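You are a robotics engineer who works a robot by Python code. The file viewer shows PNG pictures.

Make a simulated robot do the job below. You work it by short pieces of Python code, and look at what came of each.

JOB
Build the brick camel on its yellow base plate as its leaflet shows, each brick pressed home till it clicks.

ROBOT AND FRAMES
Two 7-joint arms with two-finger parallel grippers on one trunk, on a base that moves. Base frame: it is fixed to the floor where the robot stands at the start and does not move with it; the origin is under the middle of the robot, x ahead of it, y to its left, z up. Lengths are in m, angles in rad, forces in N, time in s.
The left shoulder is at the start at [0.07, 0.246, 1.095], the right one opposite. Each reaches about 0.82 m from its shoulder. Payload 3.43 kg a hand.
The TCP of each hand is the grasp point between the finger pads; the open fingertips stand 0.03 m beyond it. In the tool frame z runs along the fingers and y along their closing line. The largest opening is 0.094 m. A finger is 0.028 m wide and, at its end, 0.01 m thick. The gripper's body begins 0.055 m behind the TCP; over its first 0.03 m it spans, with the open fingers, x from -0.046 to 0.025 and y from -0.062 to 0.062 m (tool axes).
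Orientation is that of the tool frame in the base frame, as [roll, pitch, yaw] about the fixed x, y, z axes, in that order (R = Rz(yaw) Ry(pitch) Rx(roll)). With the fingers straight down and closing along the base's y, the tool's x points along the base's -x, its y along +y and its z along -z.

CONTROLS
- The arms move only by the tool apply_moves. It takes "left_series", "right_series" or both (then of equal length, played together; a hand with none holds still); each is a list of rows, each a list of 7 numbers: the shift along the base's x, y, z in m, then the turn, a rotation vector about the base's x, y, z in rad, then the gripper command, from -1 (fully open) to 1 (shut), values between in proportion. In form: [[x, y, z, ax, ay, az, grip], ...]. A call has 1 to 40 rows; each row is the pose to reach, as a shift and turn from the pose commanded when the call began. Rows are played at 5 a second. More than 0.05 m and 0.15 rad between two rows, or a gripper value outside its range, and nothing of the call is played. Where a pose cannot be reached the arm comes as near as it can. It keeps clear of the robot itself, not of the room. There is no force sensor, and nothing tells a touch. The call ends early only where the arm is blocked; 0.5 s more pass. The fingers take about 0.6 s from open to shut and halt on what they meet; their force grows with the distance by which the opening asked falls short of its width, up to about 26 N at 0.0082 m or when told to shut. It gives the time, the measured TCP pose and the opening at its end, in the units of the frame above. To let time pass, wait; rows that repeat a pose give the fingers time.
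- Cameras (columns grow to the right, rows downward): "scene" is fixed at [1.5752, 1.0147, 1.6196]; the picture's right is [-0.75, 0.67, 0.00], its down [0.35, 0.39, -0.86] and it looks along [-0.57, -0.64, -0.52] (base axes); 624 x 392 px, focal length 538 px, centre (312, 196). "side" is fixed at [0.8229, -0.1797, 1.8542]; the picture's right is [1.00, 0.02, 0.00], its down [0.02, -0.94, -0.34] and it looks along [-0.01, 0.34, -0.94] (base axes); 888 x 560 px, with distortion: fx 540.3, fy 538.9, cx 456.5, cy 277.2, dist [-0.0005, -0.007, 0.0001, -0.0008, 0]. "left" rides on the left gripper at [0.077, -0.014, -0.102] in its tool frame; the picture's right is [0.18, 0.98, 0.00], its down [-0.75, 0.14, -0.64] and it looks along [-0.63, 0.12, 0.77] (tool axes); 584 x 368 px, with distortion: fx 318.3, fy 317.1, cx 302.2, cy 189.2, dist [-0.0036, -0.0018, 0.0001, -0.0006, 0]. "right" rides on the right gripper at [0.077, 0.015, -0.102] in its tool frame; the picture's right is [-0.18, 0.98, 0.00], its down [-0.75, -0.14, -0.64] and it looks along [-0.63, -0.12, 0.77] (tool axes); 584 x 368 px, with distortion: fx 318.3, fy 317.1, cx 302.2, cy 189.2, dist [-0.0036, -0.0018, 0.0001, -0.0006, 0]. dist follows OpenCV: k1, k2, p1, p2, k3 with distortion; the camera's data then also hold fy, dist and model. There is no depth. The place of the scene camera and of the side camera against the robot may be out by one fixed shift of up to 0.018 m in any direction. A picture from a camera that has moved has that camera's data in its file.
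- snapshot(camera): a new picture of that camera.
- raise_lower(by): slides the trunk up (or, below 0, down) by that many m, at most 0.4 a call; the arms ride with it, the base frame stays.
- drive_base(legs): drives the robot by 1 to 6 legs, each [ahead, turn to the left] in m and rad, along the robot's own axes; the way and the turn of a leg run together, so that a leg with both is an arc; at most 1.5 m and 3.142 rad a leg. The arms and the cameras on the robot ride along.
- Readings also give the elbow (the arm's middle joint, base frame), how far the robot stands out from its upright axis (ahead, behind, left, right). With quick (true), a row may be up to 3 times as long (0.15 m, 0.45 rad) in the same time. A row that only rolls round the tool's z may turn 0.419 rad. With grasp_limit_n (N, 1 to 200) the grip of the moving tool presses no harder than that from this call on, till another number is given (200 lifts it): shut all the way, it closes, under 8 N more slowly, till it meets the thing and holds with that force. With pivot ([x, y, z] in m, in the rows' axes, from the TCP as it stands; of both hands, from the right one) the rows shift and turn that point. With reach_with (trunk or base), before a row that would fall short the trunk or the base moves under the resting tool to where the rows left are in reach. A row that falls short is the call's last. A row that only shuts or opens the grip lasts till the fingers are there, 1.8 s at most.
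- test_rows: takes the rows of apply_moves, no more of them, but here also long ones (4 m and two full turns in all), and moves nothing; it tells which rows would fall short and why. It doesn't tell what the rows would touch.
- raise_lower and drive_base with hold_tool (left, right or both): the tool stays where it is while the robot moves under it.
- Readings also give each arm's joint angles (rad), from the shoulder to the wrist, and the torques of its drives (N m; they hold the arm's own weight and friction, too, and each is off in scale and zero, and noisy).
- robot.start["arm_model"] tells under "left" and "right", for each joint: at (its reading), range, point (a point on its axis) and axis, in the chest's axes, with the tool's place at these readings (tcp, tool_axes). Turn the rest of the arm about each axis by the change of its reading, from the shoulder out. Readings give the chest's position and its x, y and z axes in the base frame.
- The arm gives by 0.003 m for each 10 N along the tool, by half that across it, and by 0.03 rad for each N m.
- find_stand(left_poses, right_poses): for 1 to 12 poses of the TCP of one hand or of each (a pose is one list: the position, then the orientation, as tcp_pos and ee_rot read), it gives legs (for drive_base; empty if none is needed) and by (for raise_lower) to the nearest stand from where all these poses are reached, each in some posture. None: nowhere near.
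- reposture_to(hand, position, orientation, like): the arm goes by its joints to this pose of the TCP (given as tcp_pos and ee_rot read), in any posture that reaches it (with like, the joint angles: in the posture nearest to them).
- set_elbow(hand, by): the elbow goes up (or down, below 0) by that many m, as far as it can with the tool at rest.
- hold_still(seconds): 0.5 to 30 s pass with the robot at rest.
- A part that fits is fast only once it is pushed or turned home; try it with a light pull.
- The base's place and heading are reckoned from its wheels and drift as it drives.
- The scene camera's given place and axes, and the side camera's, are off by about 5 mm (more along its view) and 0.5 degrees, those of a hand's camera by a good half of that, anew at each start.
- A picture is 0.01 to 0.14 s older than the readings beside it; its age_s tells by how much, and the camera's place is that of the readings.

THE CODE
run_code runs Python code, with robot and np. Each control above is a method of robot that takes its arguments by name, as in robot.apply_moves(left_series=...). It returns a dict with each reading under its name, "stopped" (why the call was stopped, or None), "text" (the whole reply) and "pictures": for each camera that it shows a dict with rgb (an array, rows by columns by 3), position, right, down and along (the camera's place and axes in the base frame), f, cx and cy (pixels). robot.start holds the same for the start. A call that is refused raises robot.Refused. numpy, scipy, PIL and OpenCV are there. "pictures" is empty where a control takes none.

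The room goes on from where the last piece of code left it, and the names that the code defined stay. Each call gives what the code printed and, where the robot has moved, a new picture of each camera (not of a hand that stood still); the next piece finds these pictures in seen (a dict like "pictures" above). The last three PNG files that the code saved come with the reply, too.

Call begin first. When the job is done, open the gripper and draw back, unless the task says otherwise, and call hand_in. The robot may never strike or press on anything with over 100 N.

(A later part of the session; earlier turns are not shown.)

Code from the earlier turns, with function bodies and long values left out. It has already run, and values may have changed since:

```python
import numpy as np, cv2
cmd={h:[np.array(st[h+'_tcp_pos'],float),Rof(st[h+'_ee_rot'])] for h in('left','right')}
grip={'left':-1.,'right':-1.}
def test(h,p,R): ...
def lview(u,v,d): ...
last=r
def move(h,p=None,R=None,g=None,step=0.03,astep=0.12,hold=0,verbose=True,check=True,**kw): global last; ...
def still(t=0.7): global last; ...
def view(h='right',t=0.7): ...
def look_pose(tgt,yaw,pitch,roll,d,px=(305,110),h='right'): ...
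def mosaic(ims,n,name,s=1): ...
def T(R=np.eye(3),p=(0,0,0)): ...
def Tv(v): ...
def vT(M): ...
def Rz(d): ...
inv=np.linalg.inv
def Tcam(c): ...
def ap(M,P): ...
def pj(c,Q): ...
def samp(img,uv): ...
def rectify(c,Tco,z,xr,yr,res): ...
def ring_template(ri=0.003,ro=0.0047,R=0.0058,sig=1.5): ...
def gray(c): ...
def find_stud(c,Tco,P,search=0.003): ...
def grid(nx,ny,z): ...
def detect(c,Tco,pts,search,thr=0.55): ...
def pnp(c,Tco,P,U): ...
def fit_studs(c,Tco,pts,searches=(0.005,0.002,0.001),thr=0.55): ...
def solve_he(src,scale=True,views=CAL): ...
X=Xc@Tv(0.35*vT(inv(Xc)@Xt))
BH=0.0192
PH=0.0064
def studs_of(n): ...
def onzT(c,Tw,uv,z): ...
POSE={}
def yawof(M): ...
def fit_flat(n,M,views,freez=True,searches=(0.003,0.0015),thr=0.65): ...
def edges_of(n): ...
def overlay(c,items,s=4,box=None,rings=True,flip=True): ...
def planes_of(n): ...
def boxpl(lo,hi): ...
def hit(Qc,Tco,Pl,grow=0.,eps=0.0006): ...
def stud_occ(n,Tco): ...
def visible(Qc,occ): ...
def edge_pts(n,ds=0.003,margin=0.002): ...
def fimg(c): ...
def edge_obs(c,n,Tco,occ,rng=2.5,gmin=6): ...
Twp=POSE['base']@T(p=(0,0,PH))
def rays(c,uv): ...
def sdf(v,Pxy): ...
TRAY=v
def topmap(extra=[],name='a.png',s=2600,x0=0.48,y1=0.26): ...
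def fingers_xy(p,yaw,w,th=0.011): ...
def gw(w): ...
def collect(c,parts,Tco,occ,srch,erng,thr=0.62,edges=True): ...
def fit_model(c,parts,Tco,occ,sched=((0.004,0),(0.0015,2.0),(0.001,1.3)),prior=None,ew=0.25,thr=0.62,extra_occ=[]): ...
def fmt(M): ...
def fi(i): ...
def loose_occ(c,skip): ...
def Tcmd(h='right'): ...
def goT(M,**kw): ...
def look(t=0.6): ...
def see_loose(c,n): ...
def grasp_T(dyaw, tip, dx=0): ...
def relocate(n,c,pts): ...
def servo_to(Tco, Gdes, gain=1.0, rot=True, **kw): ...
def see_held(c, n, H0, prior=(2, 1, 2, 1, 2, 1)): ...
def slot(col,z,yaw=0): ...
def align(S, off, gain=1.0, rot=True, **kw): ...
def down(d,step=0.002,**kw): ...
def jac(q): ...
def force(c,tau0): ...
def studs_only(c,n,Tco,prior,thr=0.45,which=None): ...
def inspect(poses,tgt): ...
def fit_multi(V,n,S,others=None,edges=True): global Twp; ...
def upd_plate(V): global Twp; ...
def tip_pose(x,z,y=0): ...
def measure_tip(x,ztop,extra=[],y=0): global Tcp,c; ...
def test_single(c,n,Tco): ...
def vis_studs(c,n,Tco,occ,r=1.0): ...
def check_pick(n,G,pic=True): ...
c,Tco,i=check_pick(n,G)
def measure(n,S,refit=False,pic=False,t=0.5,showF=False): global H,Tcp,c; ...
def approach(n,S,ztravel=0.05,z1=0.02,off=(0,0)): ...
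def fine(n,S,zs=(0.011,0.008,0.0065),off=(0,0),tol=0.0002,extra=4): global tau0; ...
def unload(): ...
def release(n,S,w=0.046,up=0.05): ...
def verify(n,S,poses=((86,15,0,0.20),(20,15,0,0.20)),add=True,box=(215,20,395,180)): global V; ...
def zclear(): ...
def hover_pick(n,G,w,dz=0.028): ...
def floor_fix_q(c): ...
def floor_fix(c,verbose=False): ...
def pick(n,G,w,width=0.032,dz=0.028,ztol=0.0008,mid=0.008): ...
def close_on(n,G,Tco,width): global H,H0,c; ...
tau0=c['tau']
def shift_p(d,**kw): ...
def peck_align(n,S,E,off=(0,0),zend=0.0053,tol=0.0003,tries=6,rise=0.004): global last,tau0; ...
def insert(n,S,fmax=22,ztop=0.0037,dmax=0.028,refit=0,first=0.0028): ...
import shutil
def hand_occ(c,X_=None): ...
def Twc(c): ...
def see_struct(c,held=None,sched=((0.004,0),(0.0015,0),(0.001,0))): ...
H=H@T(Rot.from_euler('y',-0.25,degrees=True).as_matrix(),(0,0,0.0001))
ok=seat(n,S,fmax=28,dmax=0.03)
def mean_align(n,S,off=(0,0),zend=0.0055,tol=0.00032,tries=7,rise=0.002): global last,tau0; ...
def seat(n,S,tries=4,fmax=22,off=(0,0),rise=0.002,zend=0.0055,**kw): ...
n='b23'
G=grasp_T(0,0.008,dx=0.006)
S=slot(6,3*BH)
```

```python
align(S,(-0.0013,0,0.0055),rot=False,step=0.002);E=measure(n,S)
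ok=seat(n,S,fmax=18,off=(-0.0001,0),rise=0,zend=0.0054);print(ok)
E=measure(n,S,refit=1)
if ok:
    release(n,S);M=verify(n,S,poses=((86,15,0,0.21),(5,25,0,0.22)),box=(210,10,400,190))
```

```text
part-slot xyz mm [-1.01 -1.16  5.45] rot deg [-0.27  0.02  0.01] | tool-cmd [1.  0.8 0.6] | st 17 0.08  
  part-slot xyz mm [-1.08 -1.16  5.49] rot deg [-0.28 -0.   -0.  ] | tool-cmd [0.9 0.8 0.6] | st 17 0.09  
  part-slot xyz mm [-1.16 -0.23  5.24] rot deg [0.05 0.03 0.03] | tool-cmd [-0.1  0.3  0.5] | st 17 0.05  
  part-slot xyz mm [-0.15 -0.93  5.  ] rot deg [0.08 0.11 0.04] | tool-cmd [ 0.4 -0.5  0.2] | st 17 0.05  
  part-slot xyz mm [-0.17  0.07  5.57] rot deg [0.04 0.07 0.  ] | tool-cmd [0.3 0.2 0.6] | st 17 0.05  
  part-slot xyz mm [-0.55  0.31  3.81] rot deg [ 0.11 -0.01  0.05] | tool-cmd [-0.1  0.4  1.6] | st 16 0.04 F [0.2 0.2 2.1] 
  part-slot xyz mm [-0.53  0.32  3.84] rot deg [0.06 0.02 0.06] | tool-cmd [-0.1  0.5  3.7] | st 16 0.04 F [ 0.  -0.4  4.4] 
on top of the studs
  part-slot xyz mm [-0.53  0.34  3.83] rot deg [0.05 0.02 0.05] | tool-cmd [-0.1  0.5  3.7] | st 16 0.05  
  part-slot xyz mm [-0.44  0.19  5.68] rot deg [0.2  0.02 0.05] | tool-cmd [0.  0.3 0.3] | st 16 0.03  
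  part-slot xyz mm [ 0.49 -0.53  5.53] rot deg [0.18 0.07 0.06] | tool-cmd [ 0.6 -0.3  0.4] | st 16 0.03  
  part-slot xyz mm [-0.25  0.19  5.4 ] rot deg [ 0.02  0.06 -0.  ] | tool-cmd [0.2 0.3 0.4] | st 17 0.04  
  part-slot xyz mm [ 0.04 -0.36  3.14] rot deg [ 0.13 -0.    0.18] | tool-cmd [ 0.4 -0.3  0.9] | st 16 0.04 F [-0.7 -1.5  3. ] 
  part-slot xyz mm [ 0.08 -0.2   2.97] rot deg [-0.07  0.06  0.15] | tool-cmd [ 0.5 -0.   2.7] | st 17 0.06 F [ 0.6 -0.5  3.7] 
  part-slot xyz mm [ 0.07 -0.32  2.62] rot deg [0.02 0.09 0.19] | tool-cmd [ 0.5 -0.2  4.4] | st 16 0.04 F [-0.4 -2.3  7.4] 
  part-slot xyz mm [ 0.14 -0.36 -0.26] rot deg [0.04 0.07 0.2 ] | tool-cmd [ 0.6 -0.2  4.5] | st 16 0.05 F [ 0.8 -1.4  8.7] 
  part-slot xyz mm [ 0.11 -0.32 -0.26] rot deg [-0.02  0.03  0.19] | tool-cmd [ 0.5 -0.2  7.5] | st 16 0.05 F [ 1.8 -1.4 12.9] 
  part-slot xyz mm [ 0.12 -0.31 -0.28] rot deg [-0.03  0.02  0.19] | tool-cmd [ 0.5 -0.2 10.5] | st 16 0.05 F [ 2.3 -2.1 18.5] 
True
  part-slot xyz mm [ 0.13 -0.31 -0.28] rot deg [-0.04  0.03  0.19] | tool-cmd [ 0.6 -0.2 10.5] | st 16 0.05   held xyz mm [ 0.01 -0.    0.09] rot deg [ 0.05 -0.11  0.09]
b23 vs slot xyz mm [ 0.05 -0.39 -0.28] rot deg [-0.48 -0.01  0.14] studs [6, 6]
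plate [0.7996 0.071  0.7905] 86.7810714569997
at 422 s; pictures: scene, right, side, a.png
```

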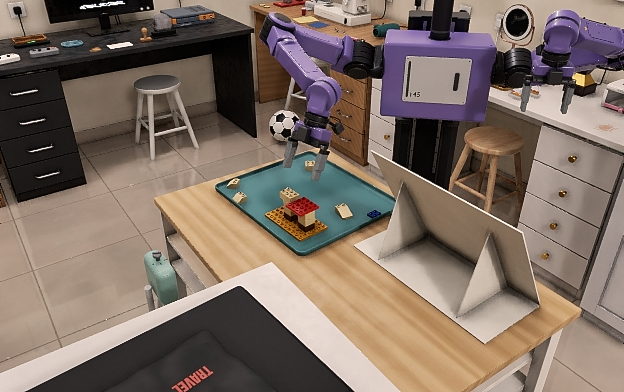

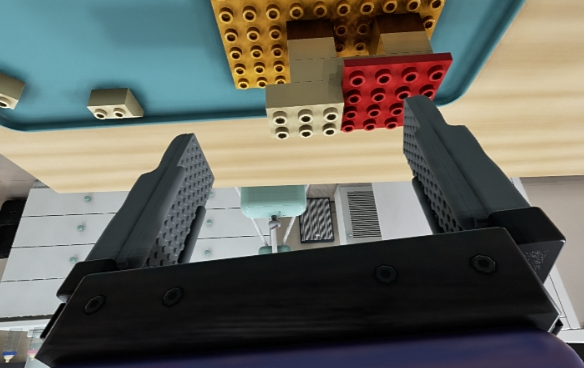

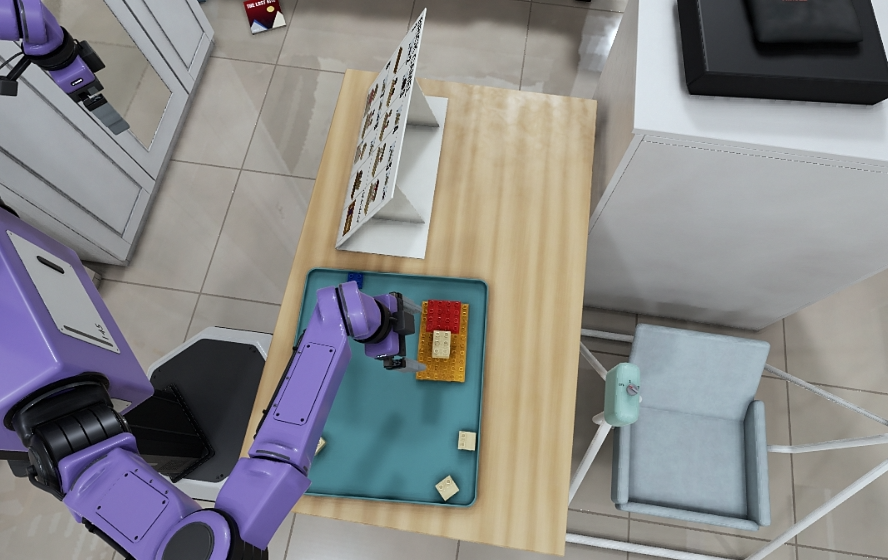

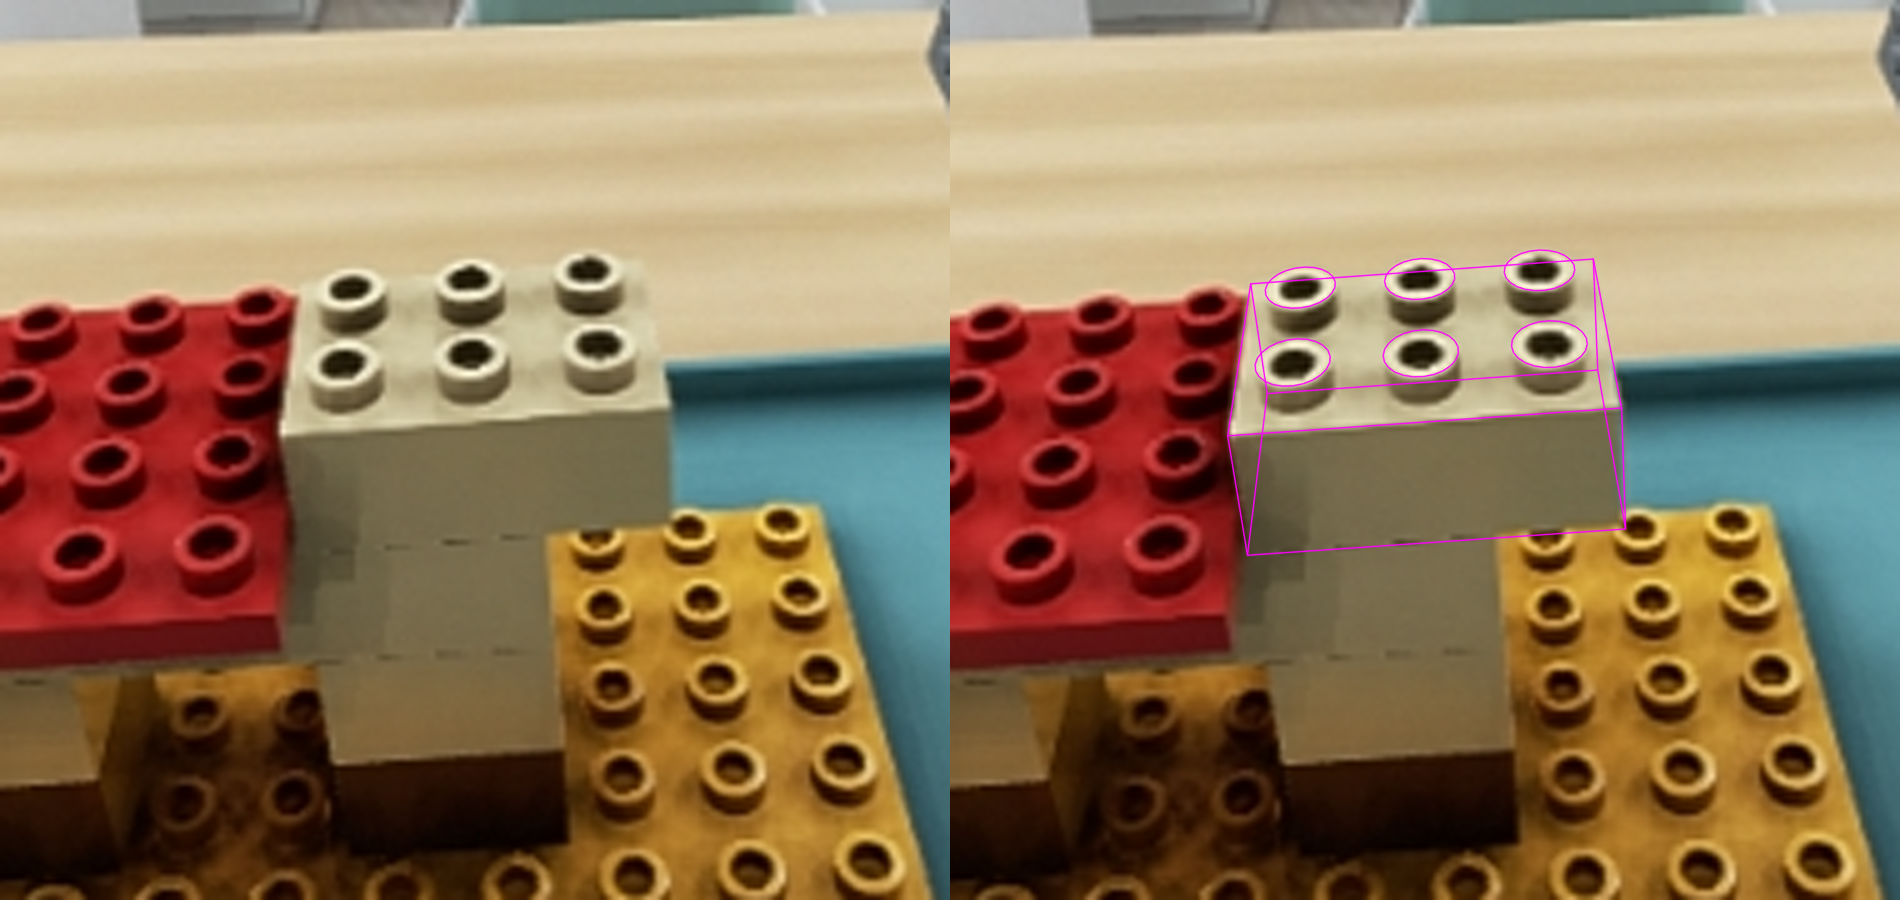

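```python
n='slopeB';G=T(p=(0,0.001,0))@grasp_T(180,0.0075,dx=0.0095)
M=POSE[n]@G
for F in fingers_xy(M[:3,3],yawof(POSE[n]),0.040,th=0.0095): print(sdf(TRAY,F[:,:2])*1000)
print(test('right',M[:3,3],M[:3,:3]))
c,Tco,i=hover_pick(n,G,0.041,dz=0.024)
print(last['right_joint angles'])
```

```text
[-34.7843 -52.5456 -45.2016 -27.4403]
[-14.5925 -36.2382 -30.212   -8.5663]
every row is in reach
   floor fix dz -0.22
   slopeB moved xyz mm [ 0.15 -0.23  0.  ] rot deg [ 0.    0.   -0.05] scores [0.9  0.87] res 0.02
   tool vs grasp xyz mm [ 0.91 -0.17 26.48] rot deg [-0.23  0.22 -0.24]
[2.592, 1.611, 0.459, 1.548, -1.044, -1.789, -1.004]
at 428 s; pictures: scene, right, side, a.png
```

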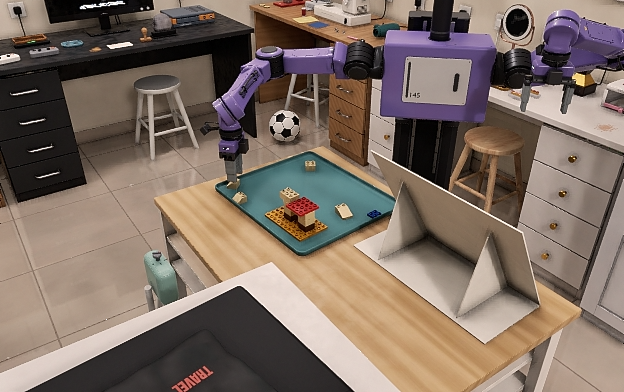

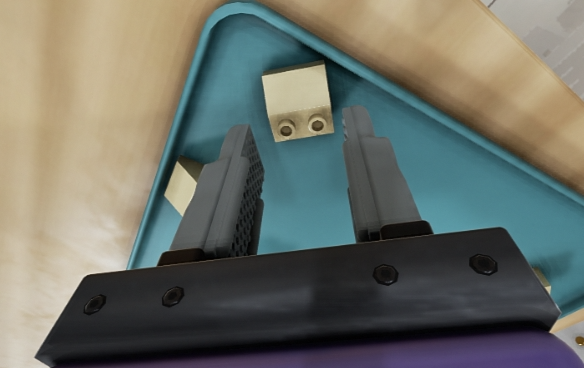

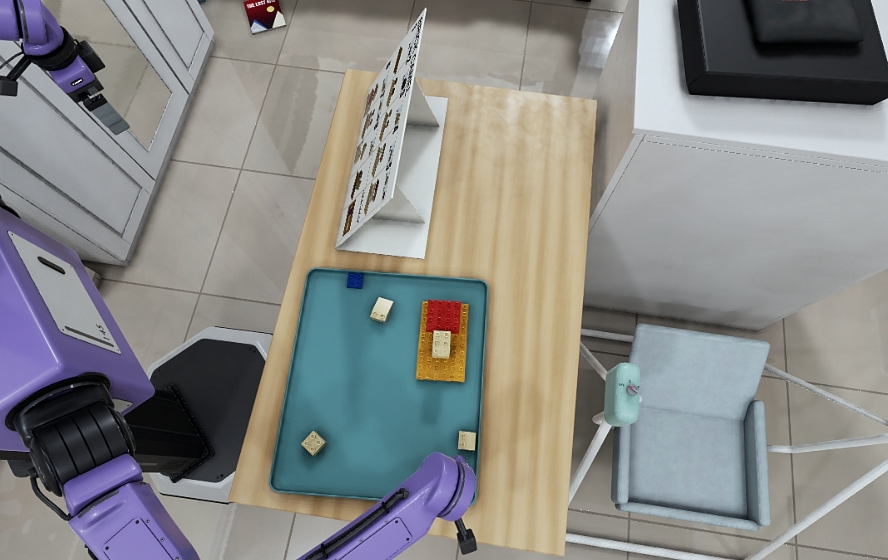

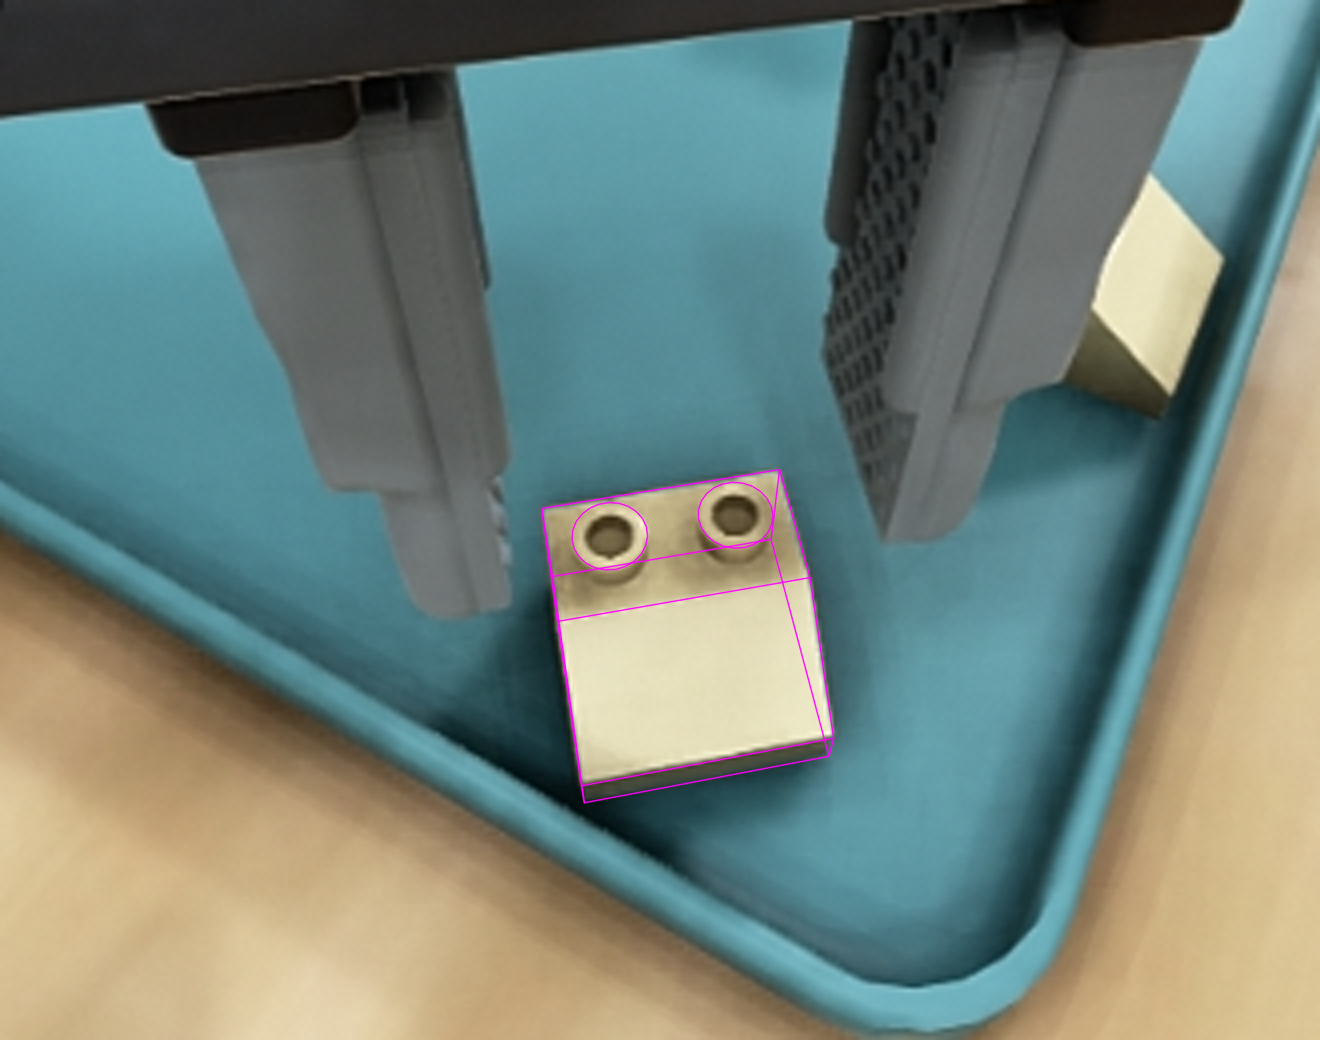

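```python
def finish_pick(n,G,Tco,width=0.032,ztol=0.0008,mid=0.008):
    servo_to(Tco,T(p=(0,0,mid))@G,step=0.008,verbose=False);c,Tco,i=check_pick(n,G)
    servo_to(Tco,G,step=0.004,rot=False,verbose=False);c,Tco,i=check_pick(n,G)
    for k in range(2):
        e=(inv(X@Tco)@inv(G))[:3,3]
        if abs(e[2])<ztol and np.abs(e[:2]).max()<0.0012: break
        servo_to(Tco,G,rot=False,gain=0.7,verbose=False);c,Tco,i=check_pick(n,G)
    close_on(n,G,Tco,width)
G=T(p=(0,0.0007,0))@grasp_T(180,0.0075,dx=0.0075)
finish_pick(n,G,Tco)
S=slot(3.5,3*BH+PH,180)
E=approach(n,S,ztravel=0.055,z1=0.026,off=(0.002,0));align(S,(0.002,0,0.02),step=0.005);E=measure(n,S,refit=1,pic='b.png')
```

```text
floor fix dz 0.00
   slopeB moved xyz mm [-1.04  0.44 -0.01] rot deg [-0.   -0.    0.42] scores [0.85 0.8 ] res 0.07
   tool vs grasp xyz mm [-0.13 -0.32  6.5 ] rot deg [ 0.34 -0.08 -0.11]
   floor fix dz 0.73
   slopeB moved xyz mm [ 1.19 -1.12 -0.  ] rot deg [-0.   -0.   -0.28] scores [0.83 0.82] res 0.04
   tool vs grasp xyz mm [ 0.32 -0.27  0.82] rot deg [ 0.3  -0.09  0.12]
   floor fix dz 1.19
   slopeB moved xyz mm [ 0.78  1.04 -0.01] rot deg [-0.   -0.    0.19] scores [0.85 0.81] res 0.05
   tool vs grasp xyz mm [ 0.18 -0.14 -0.62] rot deg [ 0.36 -0.1  -0.05]
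  closed w 0.0303 H xyz mm [-0.17  0.5   0.62] rot deg [0.  0.1 0. ] | seen xyz mm [-0.47  0.29  0.59] rot deg [-0.03  0.09 -0.58] [0.82 0.52] res 0.29
  lifted w 0.0303 xyz mm [-0.45  0.39  0.59] rot deg [-0.03  0.09 -0.68] [0.75 0.49] res 0.35
  part-slot xyz mm [ 0.73  0.1  24.93] rot deg [-0.26  0.05  0.01] | tool-cmd [-1.2  0.3 -1.1] | st 10 0.06   held xyz mm [-0.45  0.12 -0.28] rot deg [-0.07 -0.04 -0.12]
  part-slot xyz mm [ 2.28  0.1  20.62] rot deg [-0.25  0.03 -0.01] | tool-cmd [-0.9  0.5 -0.5] | st 9 0.03   held xyz mm [-0.44  0.12 -0.26] rot deg [-0.06 -0.04 -0.11]
at 443 s; pictures: scene, right, side, a.png, b.png
```

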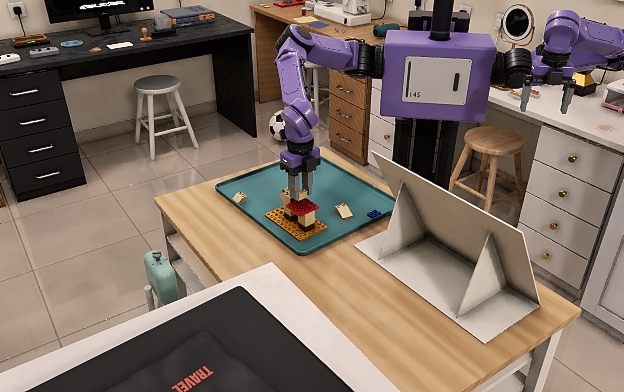

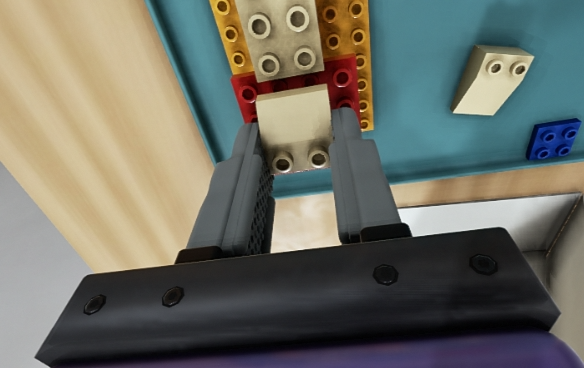

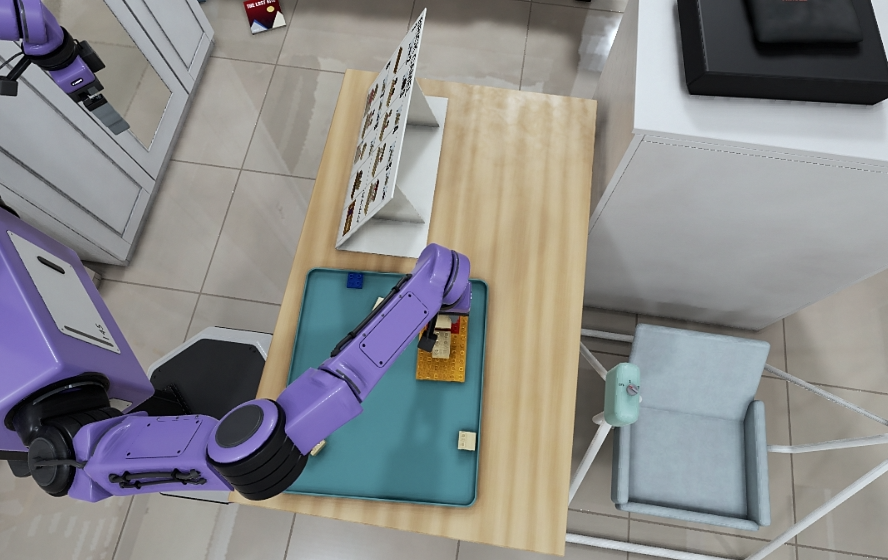

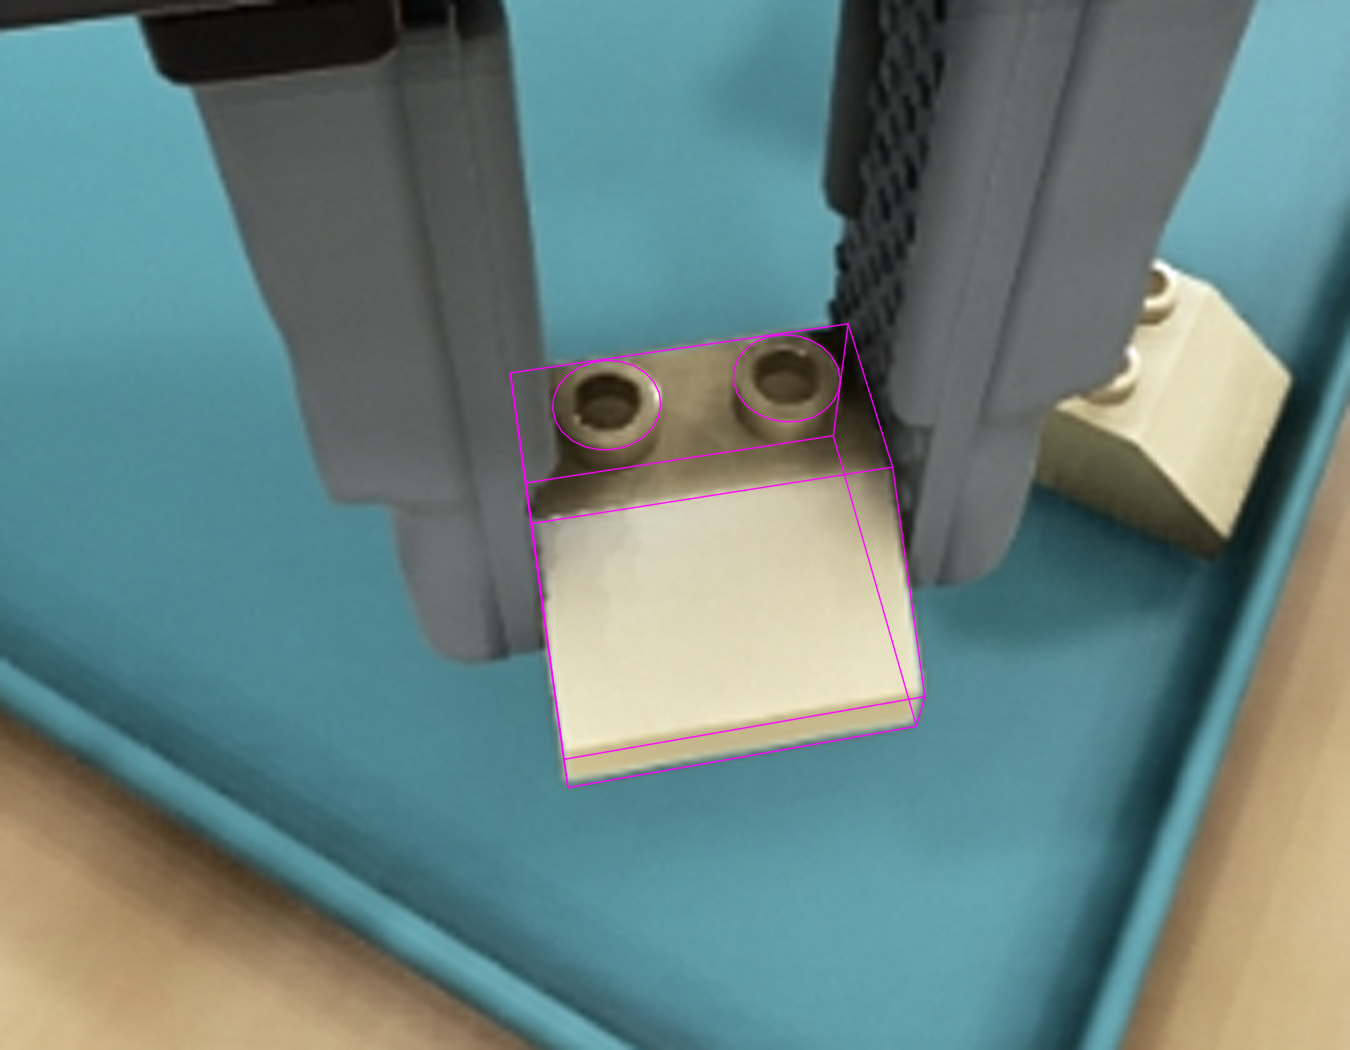

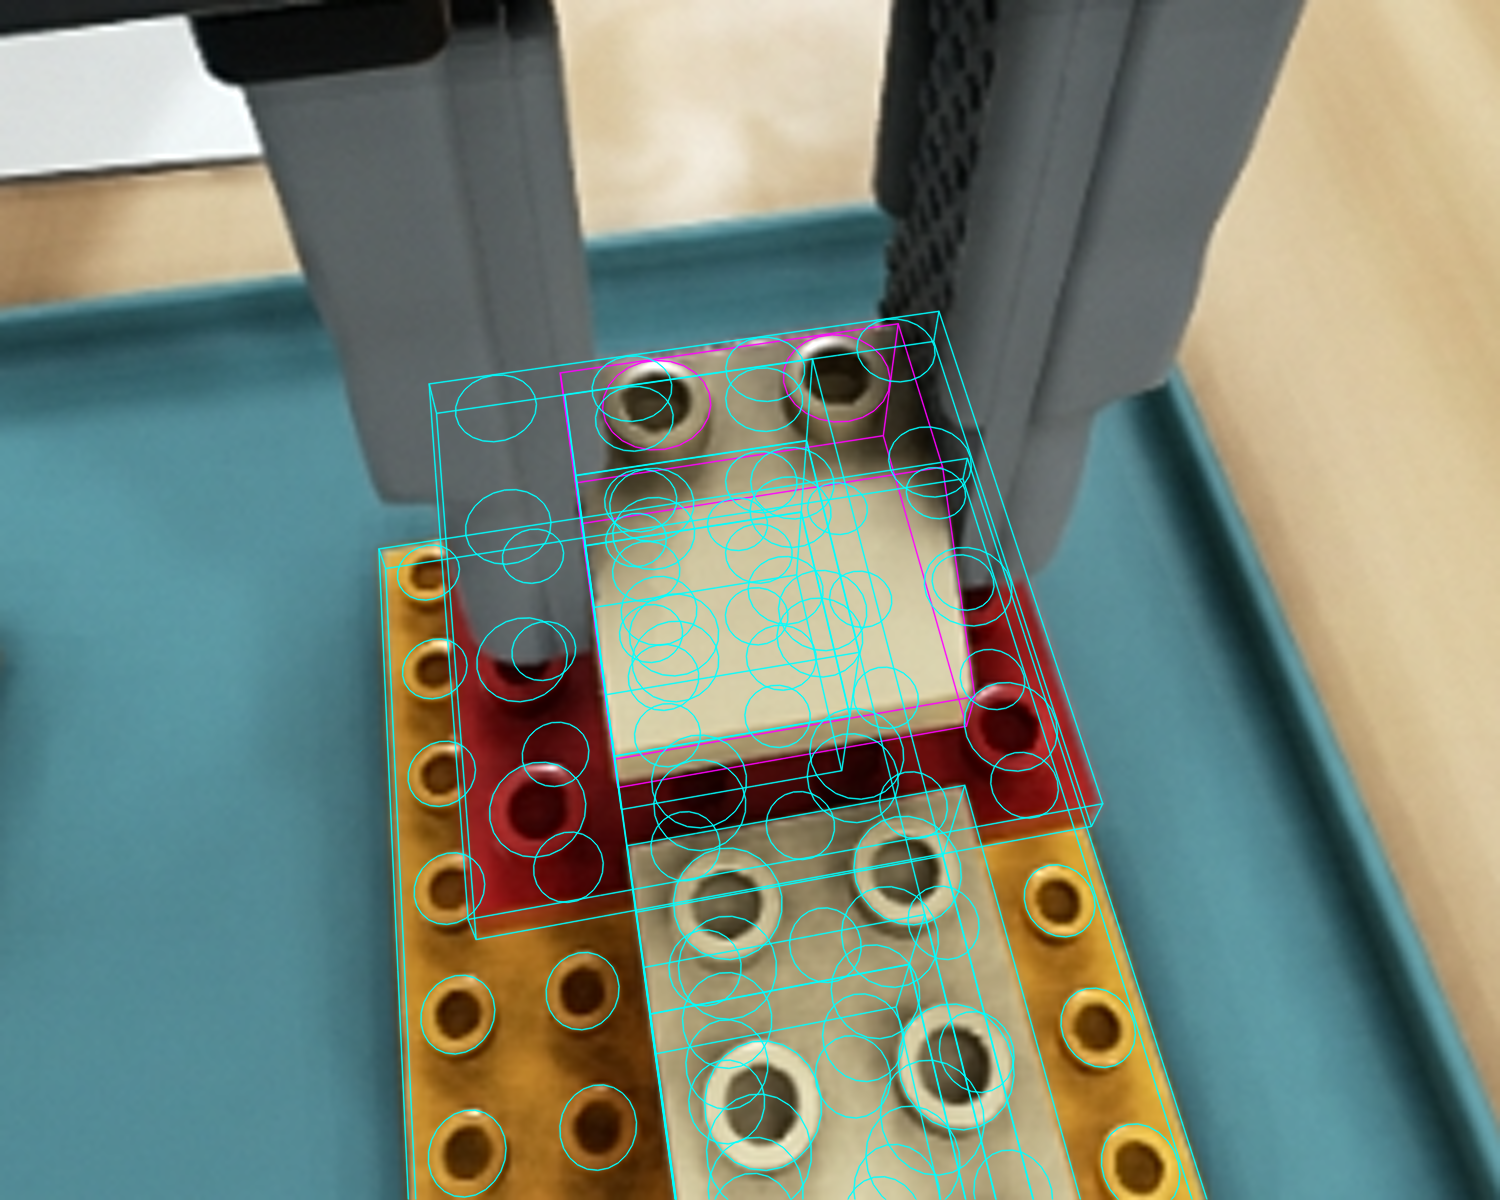

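```python
H=H@T(p=(-0.0002,0,0));H0=H.copy()
E=measure(n,S)
align(S,(0.0015,0,0.010),rot=False,step=0.003);E=measure(n,S)
align(S,(0.0008,0,0.006),rot=False,step=0.002)
ok=seat(n,S,fmax=18,off=(0.0001,0),rise=0.0015);print(ok)
E=measure(n,S,refit=1)
if ok:
    release(n,S,w=0.044);M=verify(n,S,poses=((86,15,0,0.21),(5,25,0,0.22)),box=(210,10,400,190))
```

```text
part-slot xyz mm [ 2.4   0.09 20.7 ] rot deg [-0.25  0.02 -0.02] | tool-cmd [-1.   0.5 -0.4] | st 9 0.04  
  part-slot xyz mm [ 2.35  0.39 10.25] rot deg [-0.26  0.01  0.  ] | tool-cmd [-0.2  1.  -0.1] | st 9 0.05  
  part-slot xyz mm [ 0.68 -0.21  6.89] rot deg [-0.28  0.02  0.02] | tool-cmd [-0.3  0.9  0.8] | st 12 0.05  
  part-slot xyz mm [-0.02 -0.38  4.79] rot deg [-0.27  0.01  0.06] | tool-cmd [-0.4  0.5  0.1] | st 12 0.04  
  part-slot xyz mm [-0.11  0.12  4.62] rot deg [-0.28  0.01  0.11] | tool-cmd [-0.6  0.8 -0.5] | st 12 0.04  
  part-slot xyz mm [ 0.25 -0.16  3.13] rot deg [-0.26 -0.01  0.13] | tool-cmd [-0.2  0.5  0.9] | st 12 0.04 F [-1.2 -1.   1.8] 
  part-slot xyz mm [ 0.26 -0.15  2.69] rot deg [-0.34  0.01  0.13] | tool-cmd [-0.2  0.6  2.4] | st 12 0.04 F [-1.  -2.   4.9] 
  part-slot xyz mm [ 0.29 -0.17  2.32] rot deg [-0.44  0.02  0.11] | tool-cmd [-0.2  0.6  4. ] | st 12 0.04 F [-0.7 -2.2  8.2] 
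  part-slot xyz mm [ 0.31 -0.16 -0.6 ] rot deg [-0.19 -0.11  0.09] | tool-cmd [-0.2  0.5  4.1] | st 12 0.05 F [-1.3 -2.6  9.3] 
  part-slot xyz mm [ 0.31 -0.16 -0.59] rot deg [-0.19 -0.13  0.08] | tool-cmd [-0.2  0.5  7.1] | st 12 0.06 F [-0.2 -2.5 14.1] 
  part-slot xyz mm [ 0.34 -0.16 -0.74] rot deg [-0.22 -0.12  0.08] | tool-cmd [-0.2  0.5 10. ] | st 11 0.03 F [ 0.5 -4.5 20. ] 
True
  part-slot xyz mm [ 0.35 -0.15 -0.74] rot deg [-0.22 -0.12  0.08] | tool-cmd [-0.2  0.5 10. ] | st 11 0.02   held xyz mm [-0.26  0.15 -0.29] rot deg [-0.05 -0.04 -0.07]
slopeB vs slot xyz mm [ 0.02  0.27 -0.23] rot deg [-0.05 -0.02  0.05] studs [2, 2]
plate [0.7994 0.07   0.7905] 86.61854563430414
at 465 s; pictures: scene, right, side, a.png
```

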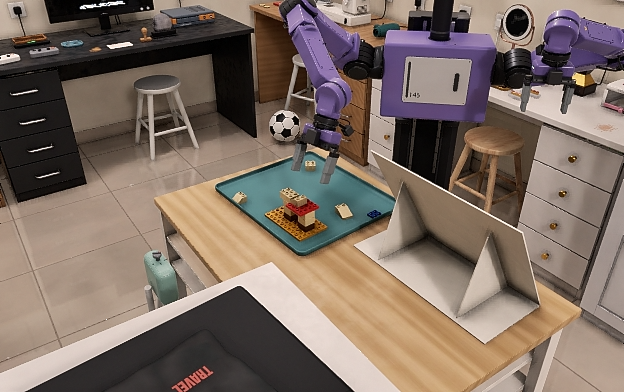

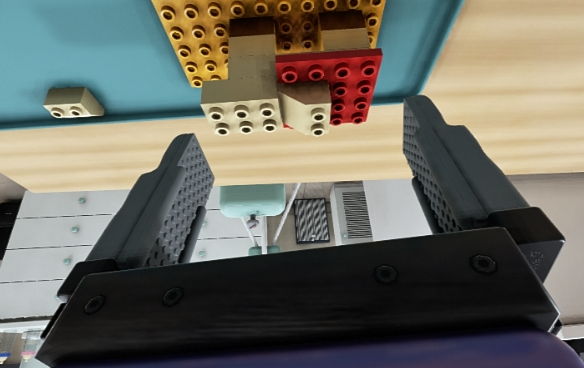

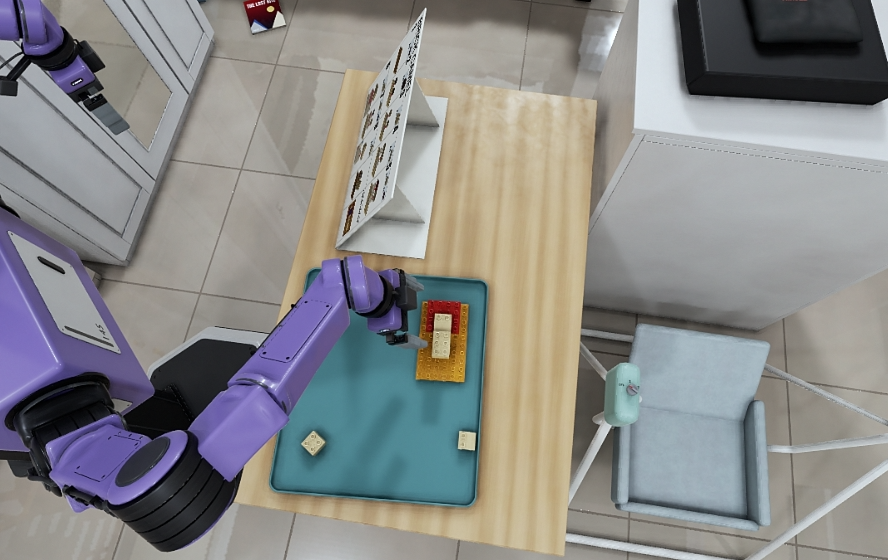

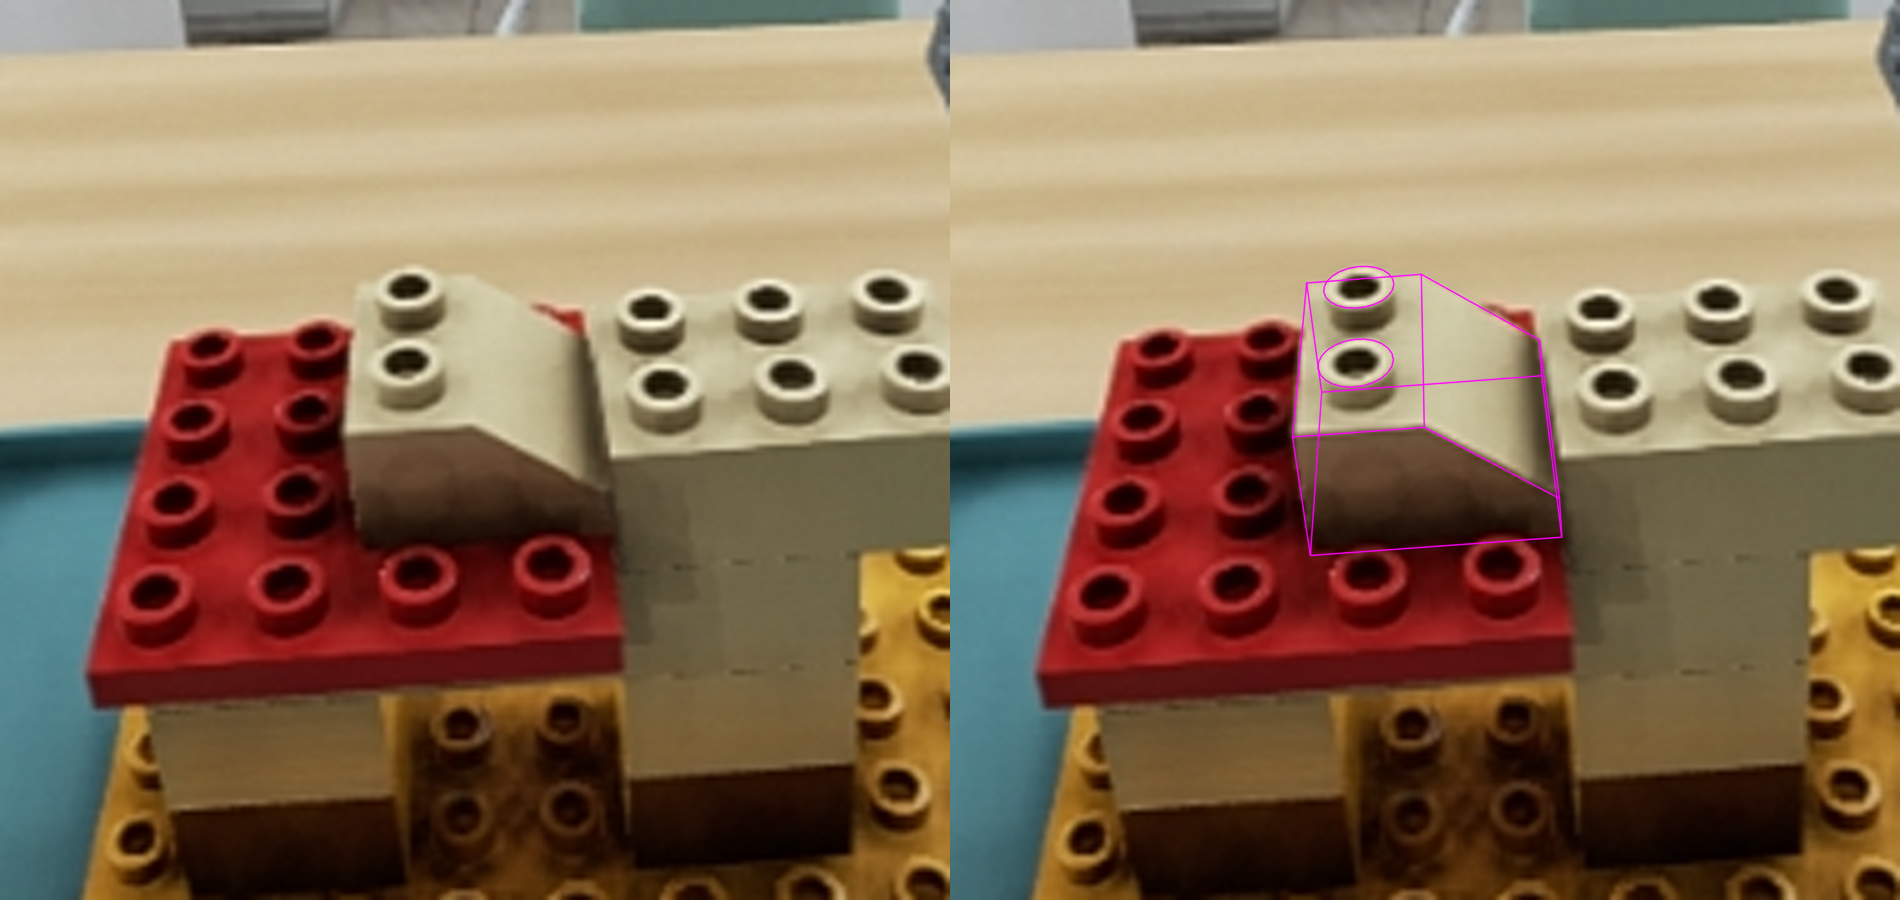

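```python
n='slopeA';G=grasp_T(0,0.0075,dx=-0.0005)
M=POSE[n]@G
for F in fingers_xy(M[:3,3],yawof(POSE[n]),0.046,th=0.0095): print(sdf(TRAY,F[:,:2])*1000)
pick(n,G,0.046)
S=slot(1.5,3*BH+PH,0)
E=approach(n,S,ztravel=0.06,z1=0.03,off=(0.0025,0));align(S,(0.0025,0,0.024),step=0.005);E=measure(n,S,refit=1,pic='b.png')
```

```text
[ -9.9454 -37.9444 -37.8618  -9.8628]
[-10.3453 -38.3442 -38.4268 -10.4278]
   floor fix dz -0.06
   slopeA moved xyz mm [-0.25  0.51  0.  ] rot deg [-0.    0.   -0.18] scores [0.86 0.84] res 0.01
   tool vs grasp xyz mm [ 0.16 -1.96 25.99] rot deg [ 0.07 -0.12  0.29]
   floor fix dz 0.35
   slopeA moved xyz mm [ 1.37 -0.22 -0.  ] rot deg [ 0.   -0.   -0.24] scores [0.82 0.84] res 0.02
   tool vs grasp xyz mm [ 0.24  1.09 10.67] rot deg [-0.05 -0.07  0.07]
   floor fix dz 0.40
   slopeA moved xyz mm [-1.07 -0.04 -0.  ] rot deg [ 0.   -0.   -0.21] scores [0.81 0.82] res 0.02
   tool vs grasp xyz mm [-0.3  -0.14 -0.4 ] rot deg [-0.05 -0.06  0.33]
  closed w 0.0306 H xyz mm [0.3 0.2 0.4] rot deg [0.   0.06 0.  ] | seen xyz mm [0.35 0.13 0.37] rot deg [ 0.03  0.05 -0.38] [0.57 0.7 ] res 0.21
  lifted w 0.0306 xyz mm [0.29 0.14 0.37] rot deg [ 0.02  0.05 -0.32] [0.6  0.71] res 0.23
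  part-slot xyz mm [ 1.71 -0.77 29.07] rot deg [-0.37  0.26  0.09] | tool-cmd [-0.6 -0.5 -0.9] | st 6 0.07   held xyz mm [ 0.2  -0.05 -0.31] rot deg [ 0.01 -0.02  0.06]
  part-slot xyz mm [ 2.77  0.24 24.78] rot deg [ 0.   -0.12 -0.46] | tool-cmd [-0.5 -0.3 -0.1] | st 6 0.07   held xyz mm [ 0.21 -0.05 -0.33] rot deg [ 0.01 -0.02  0.09]
at 485 s; pictures: scene, right, side, a.png, b.png
```

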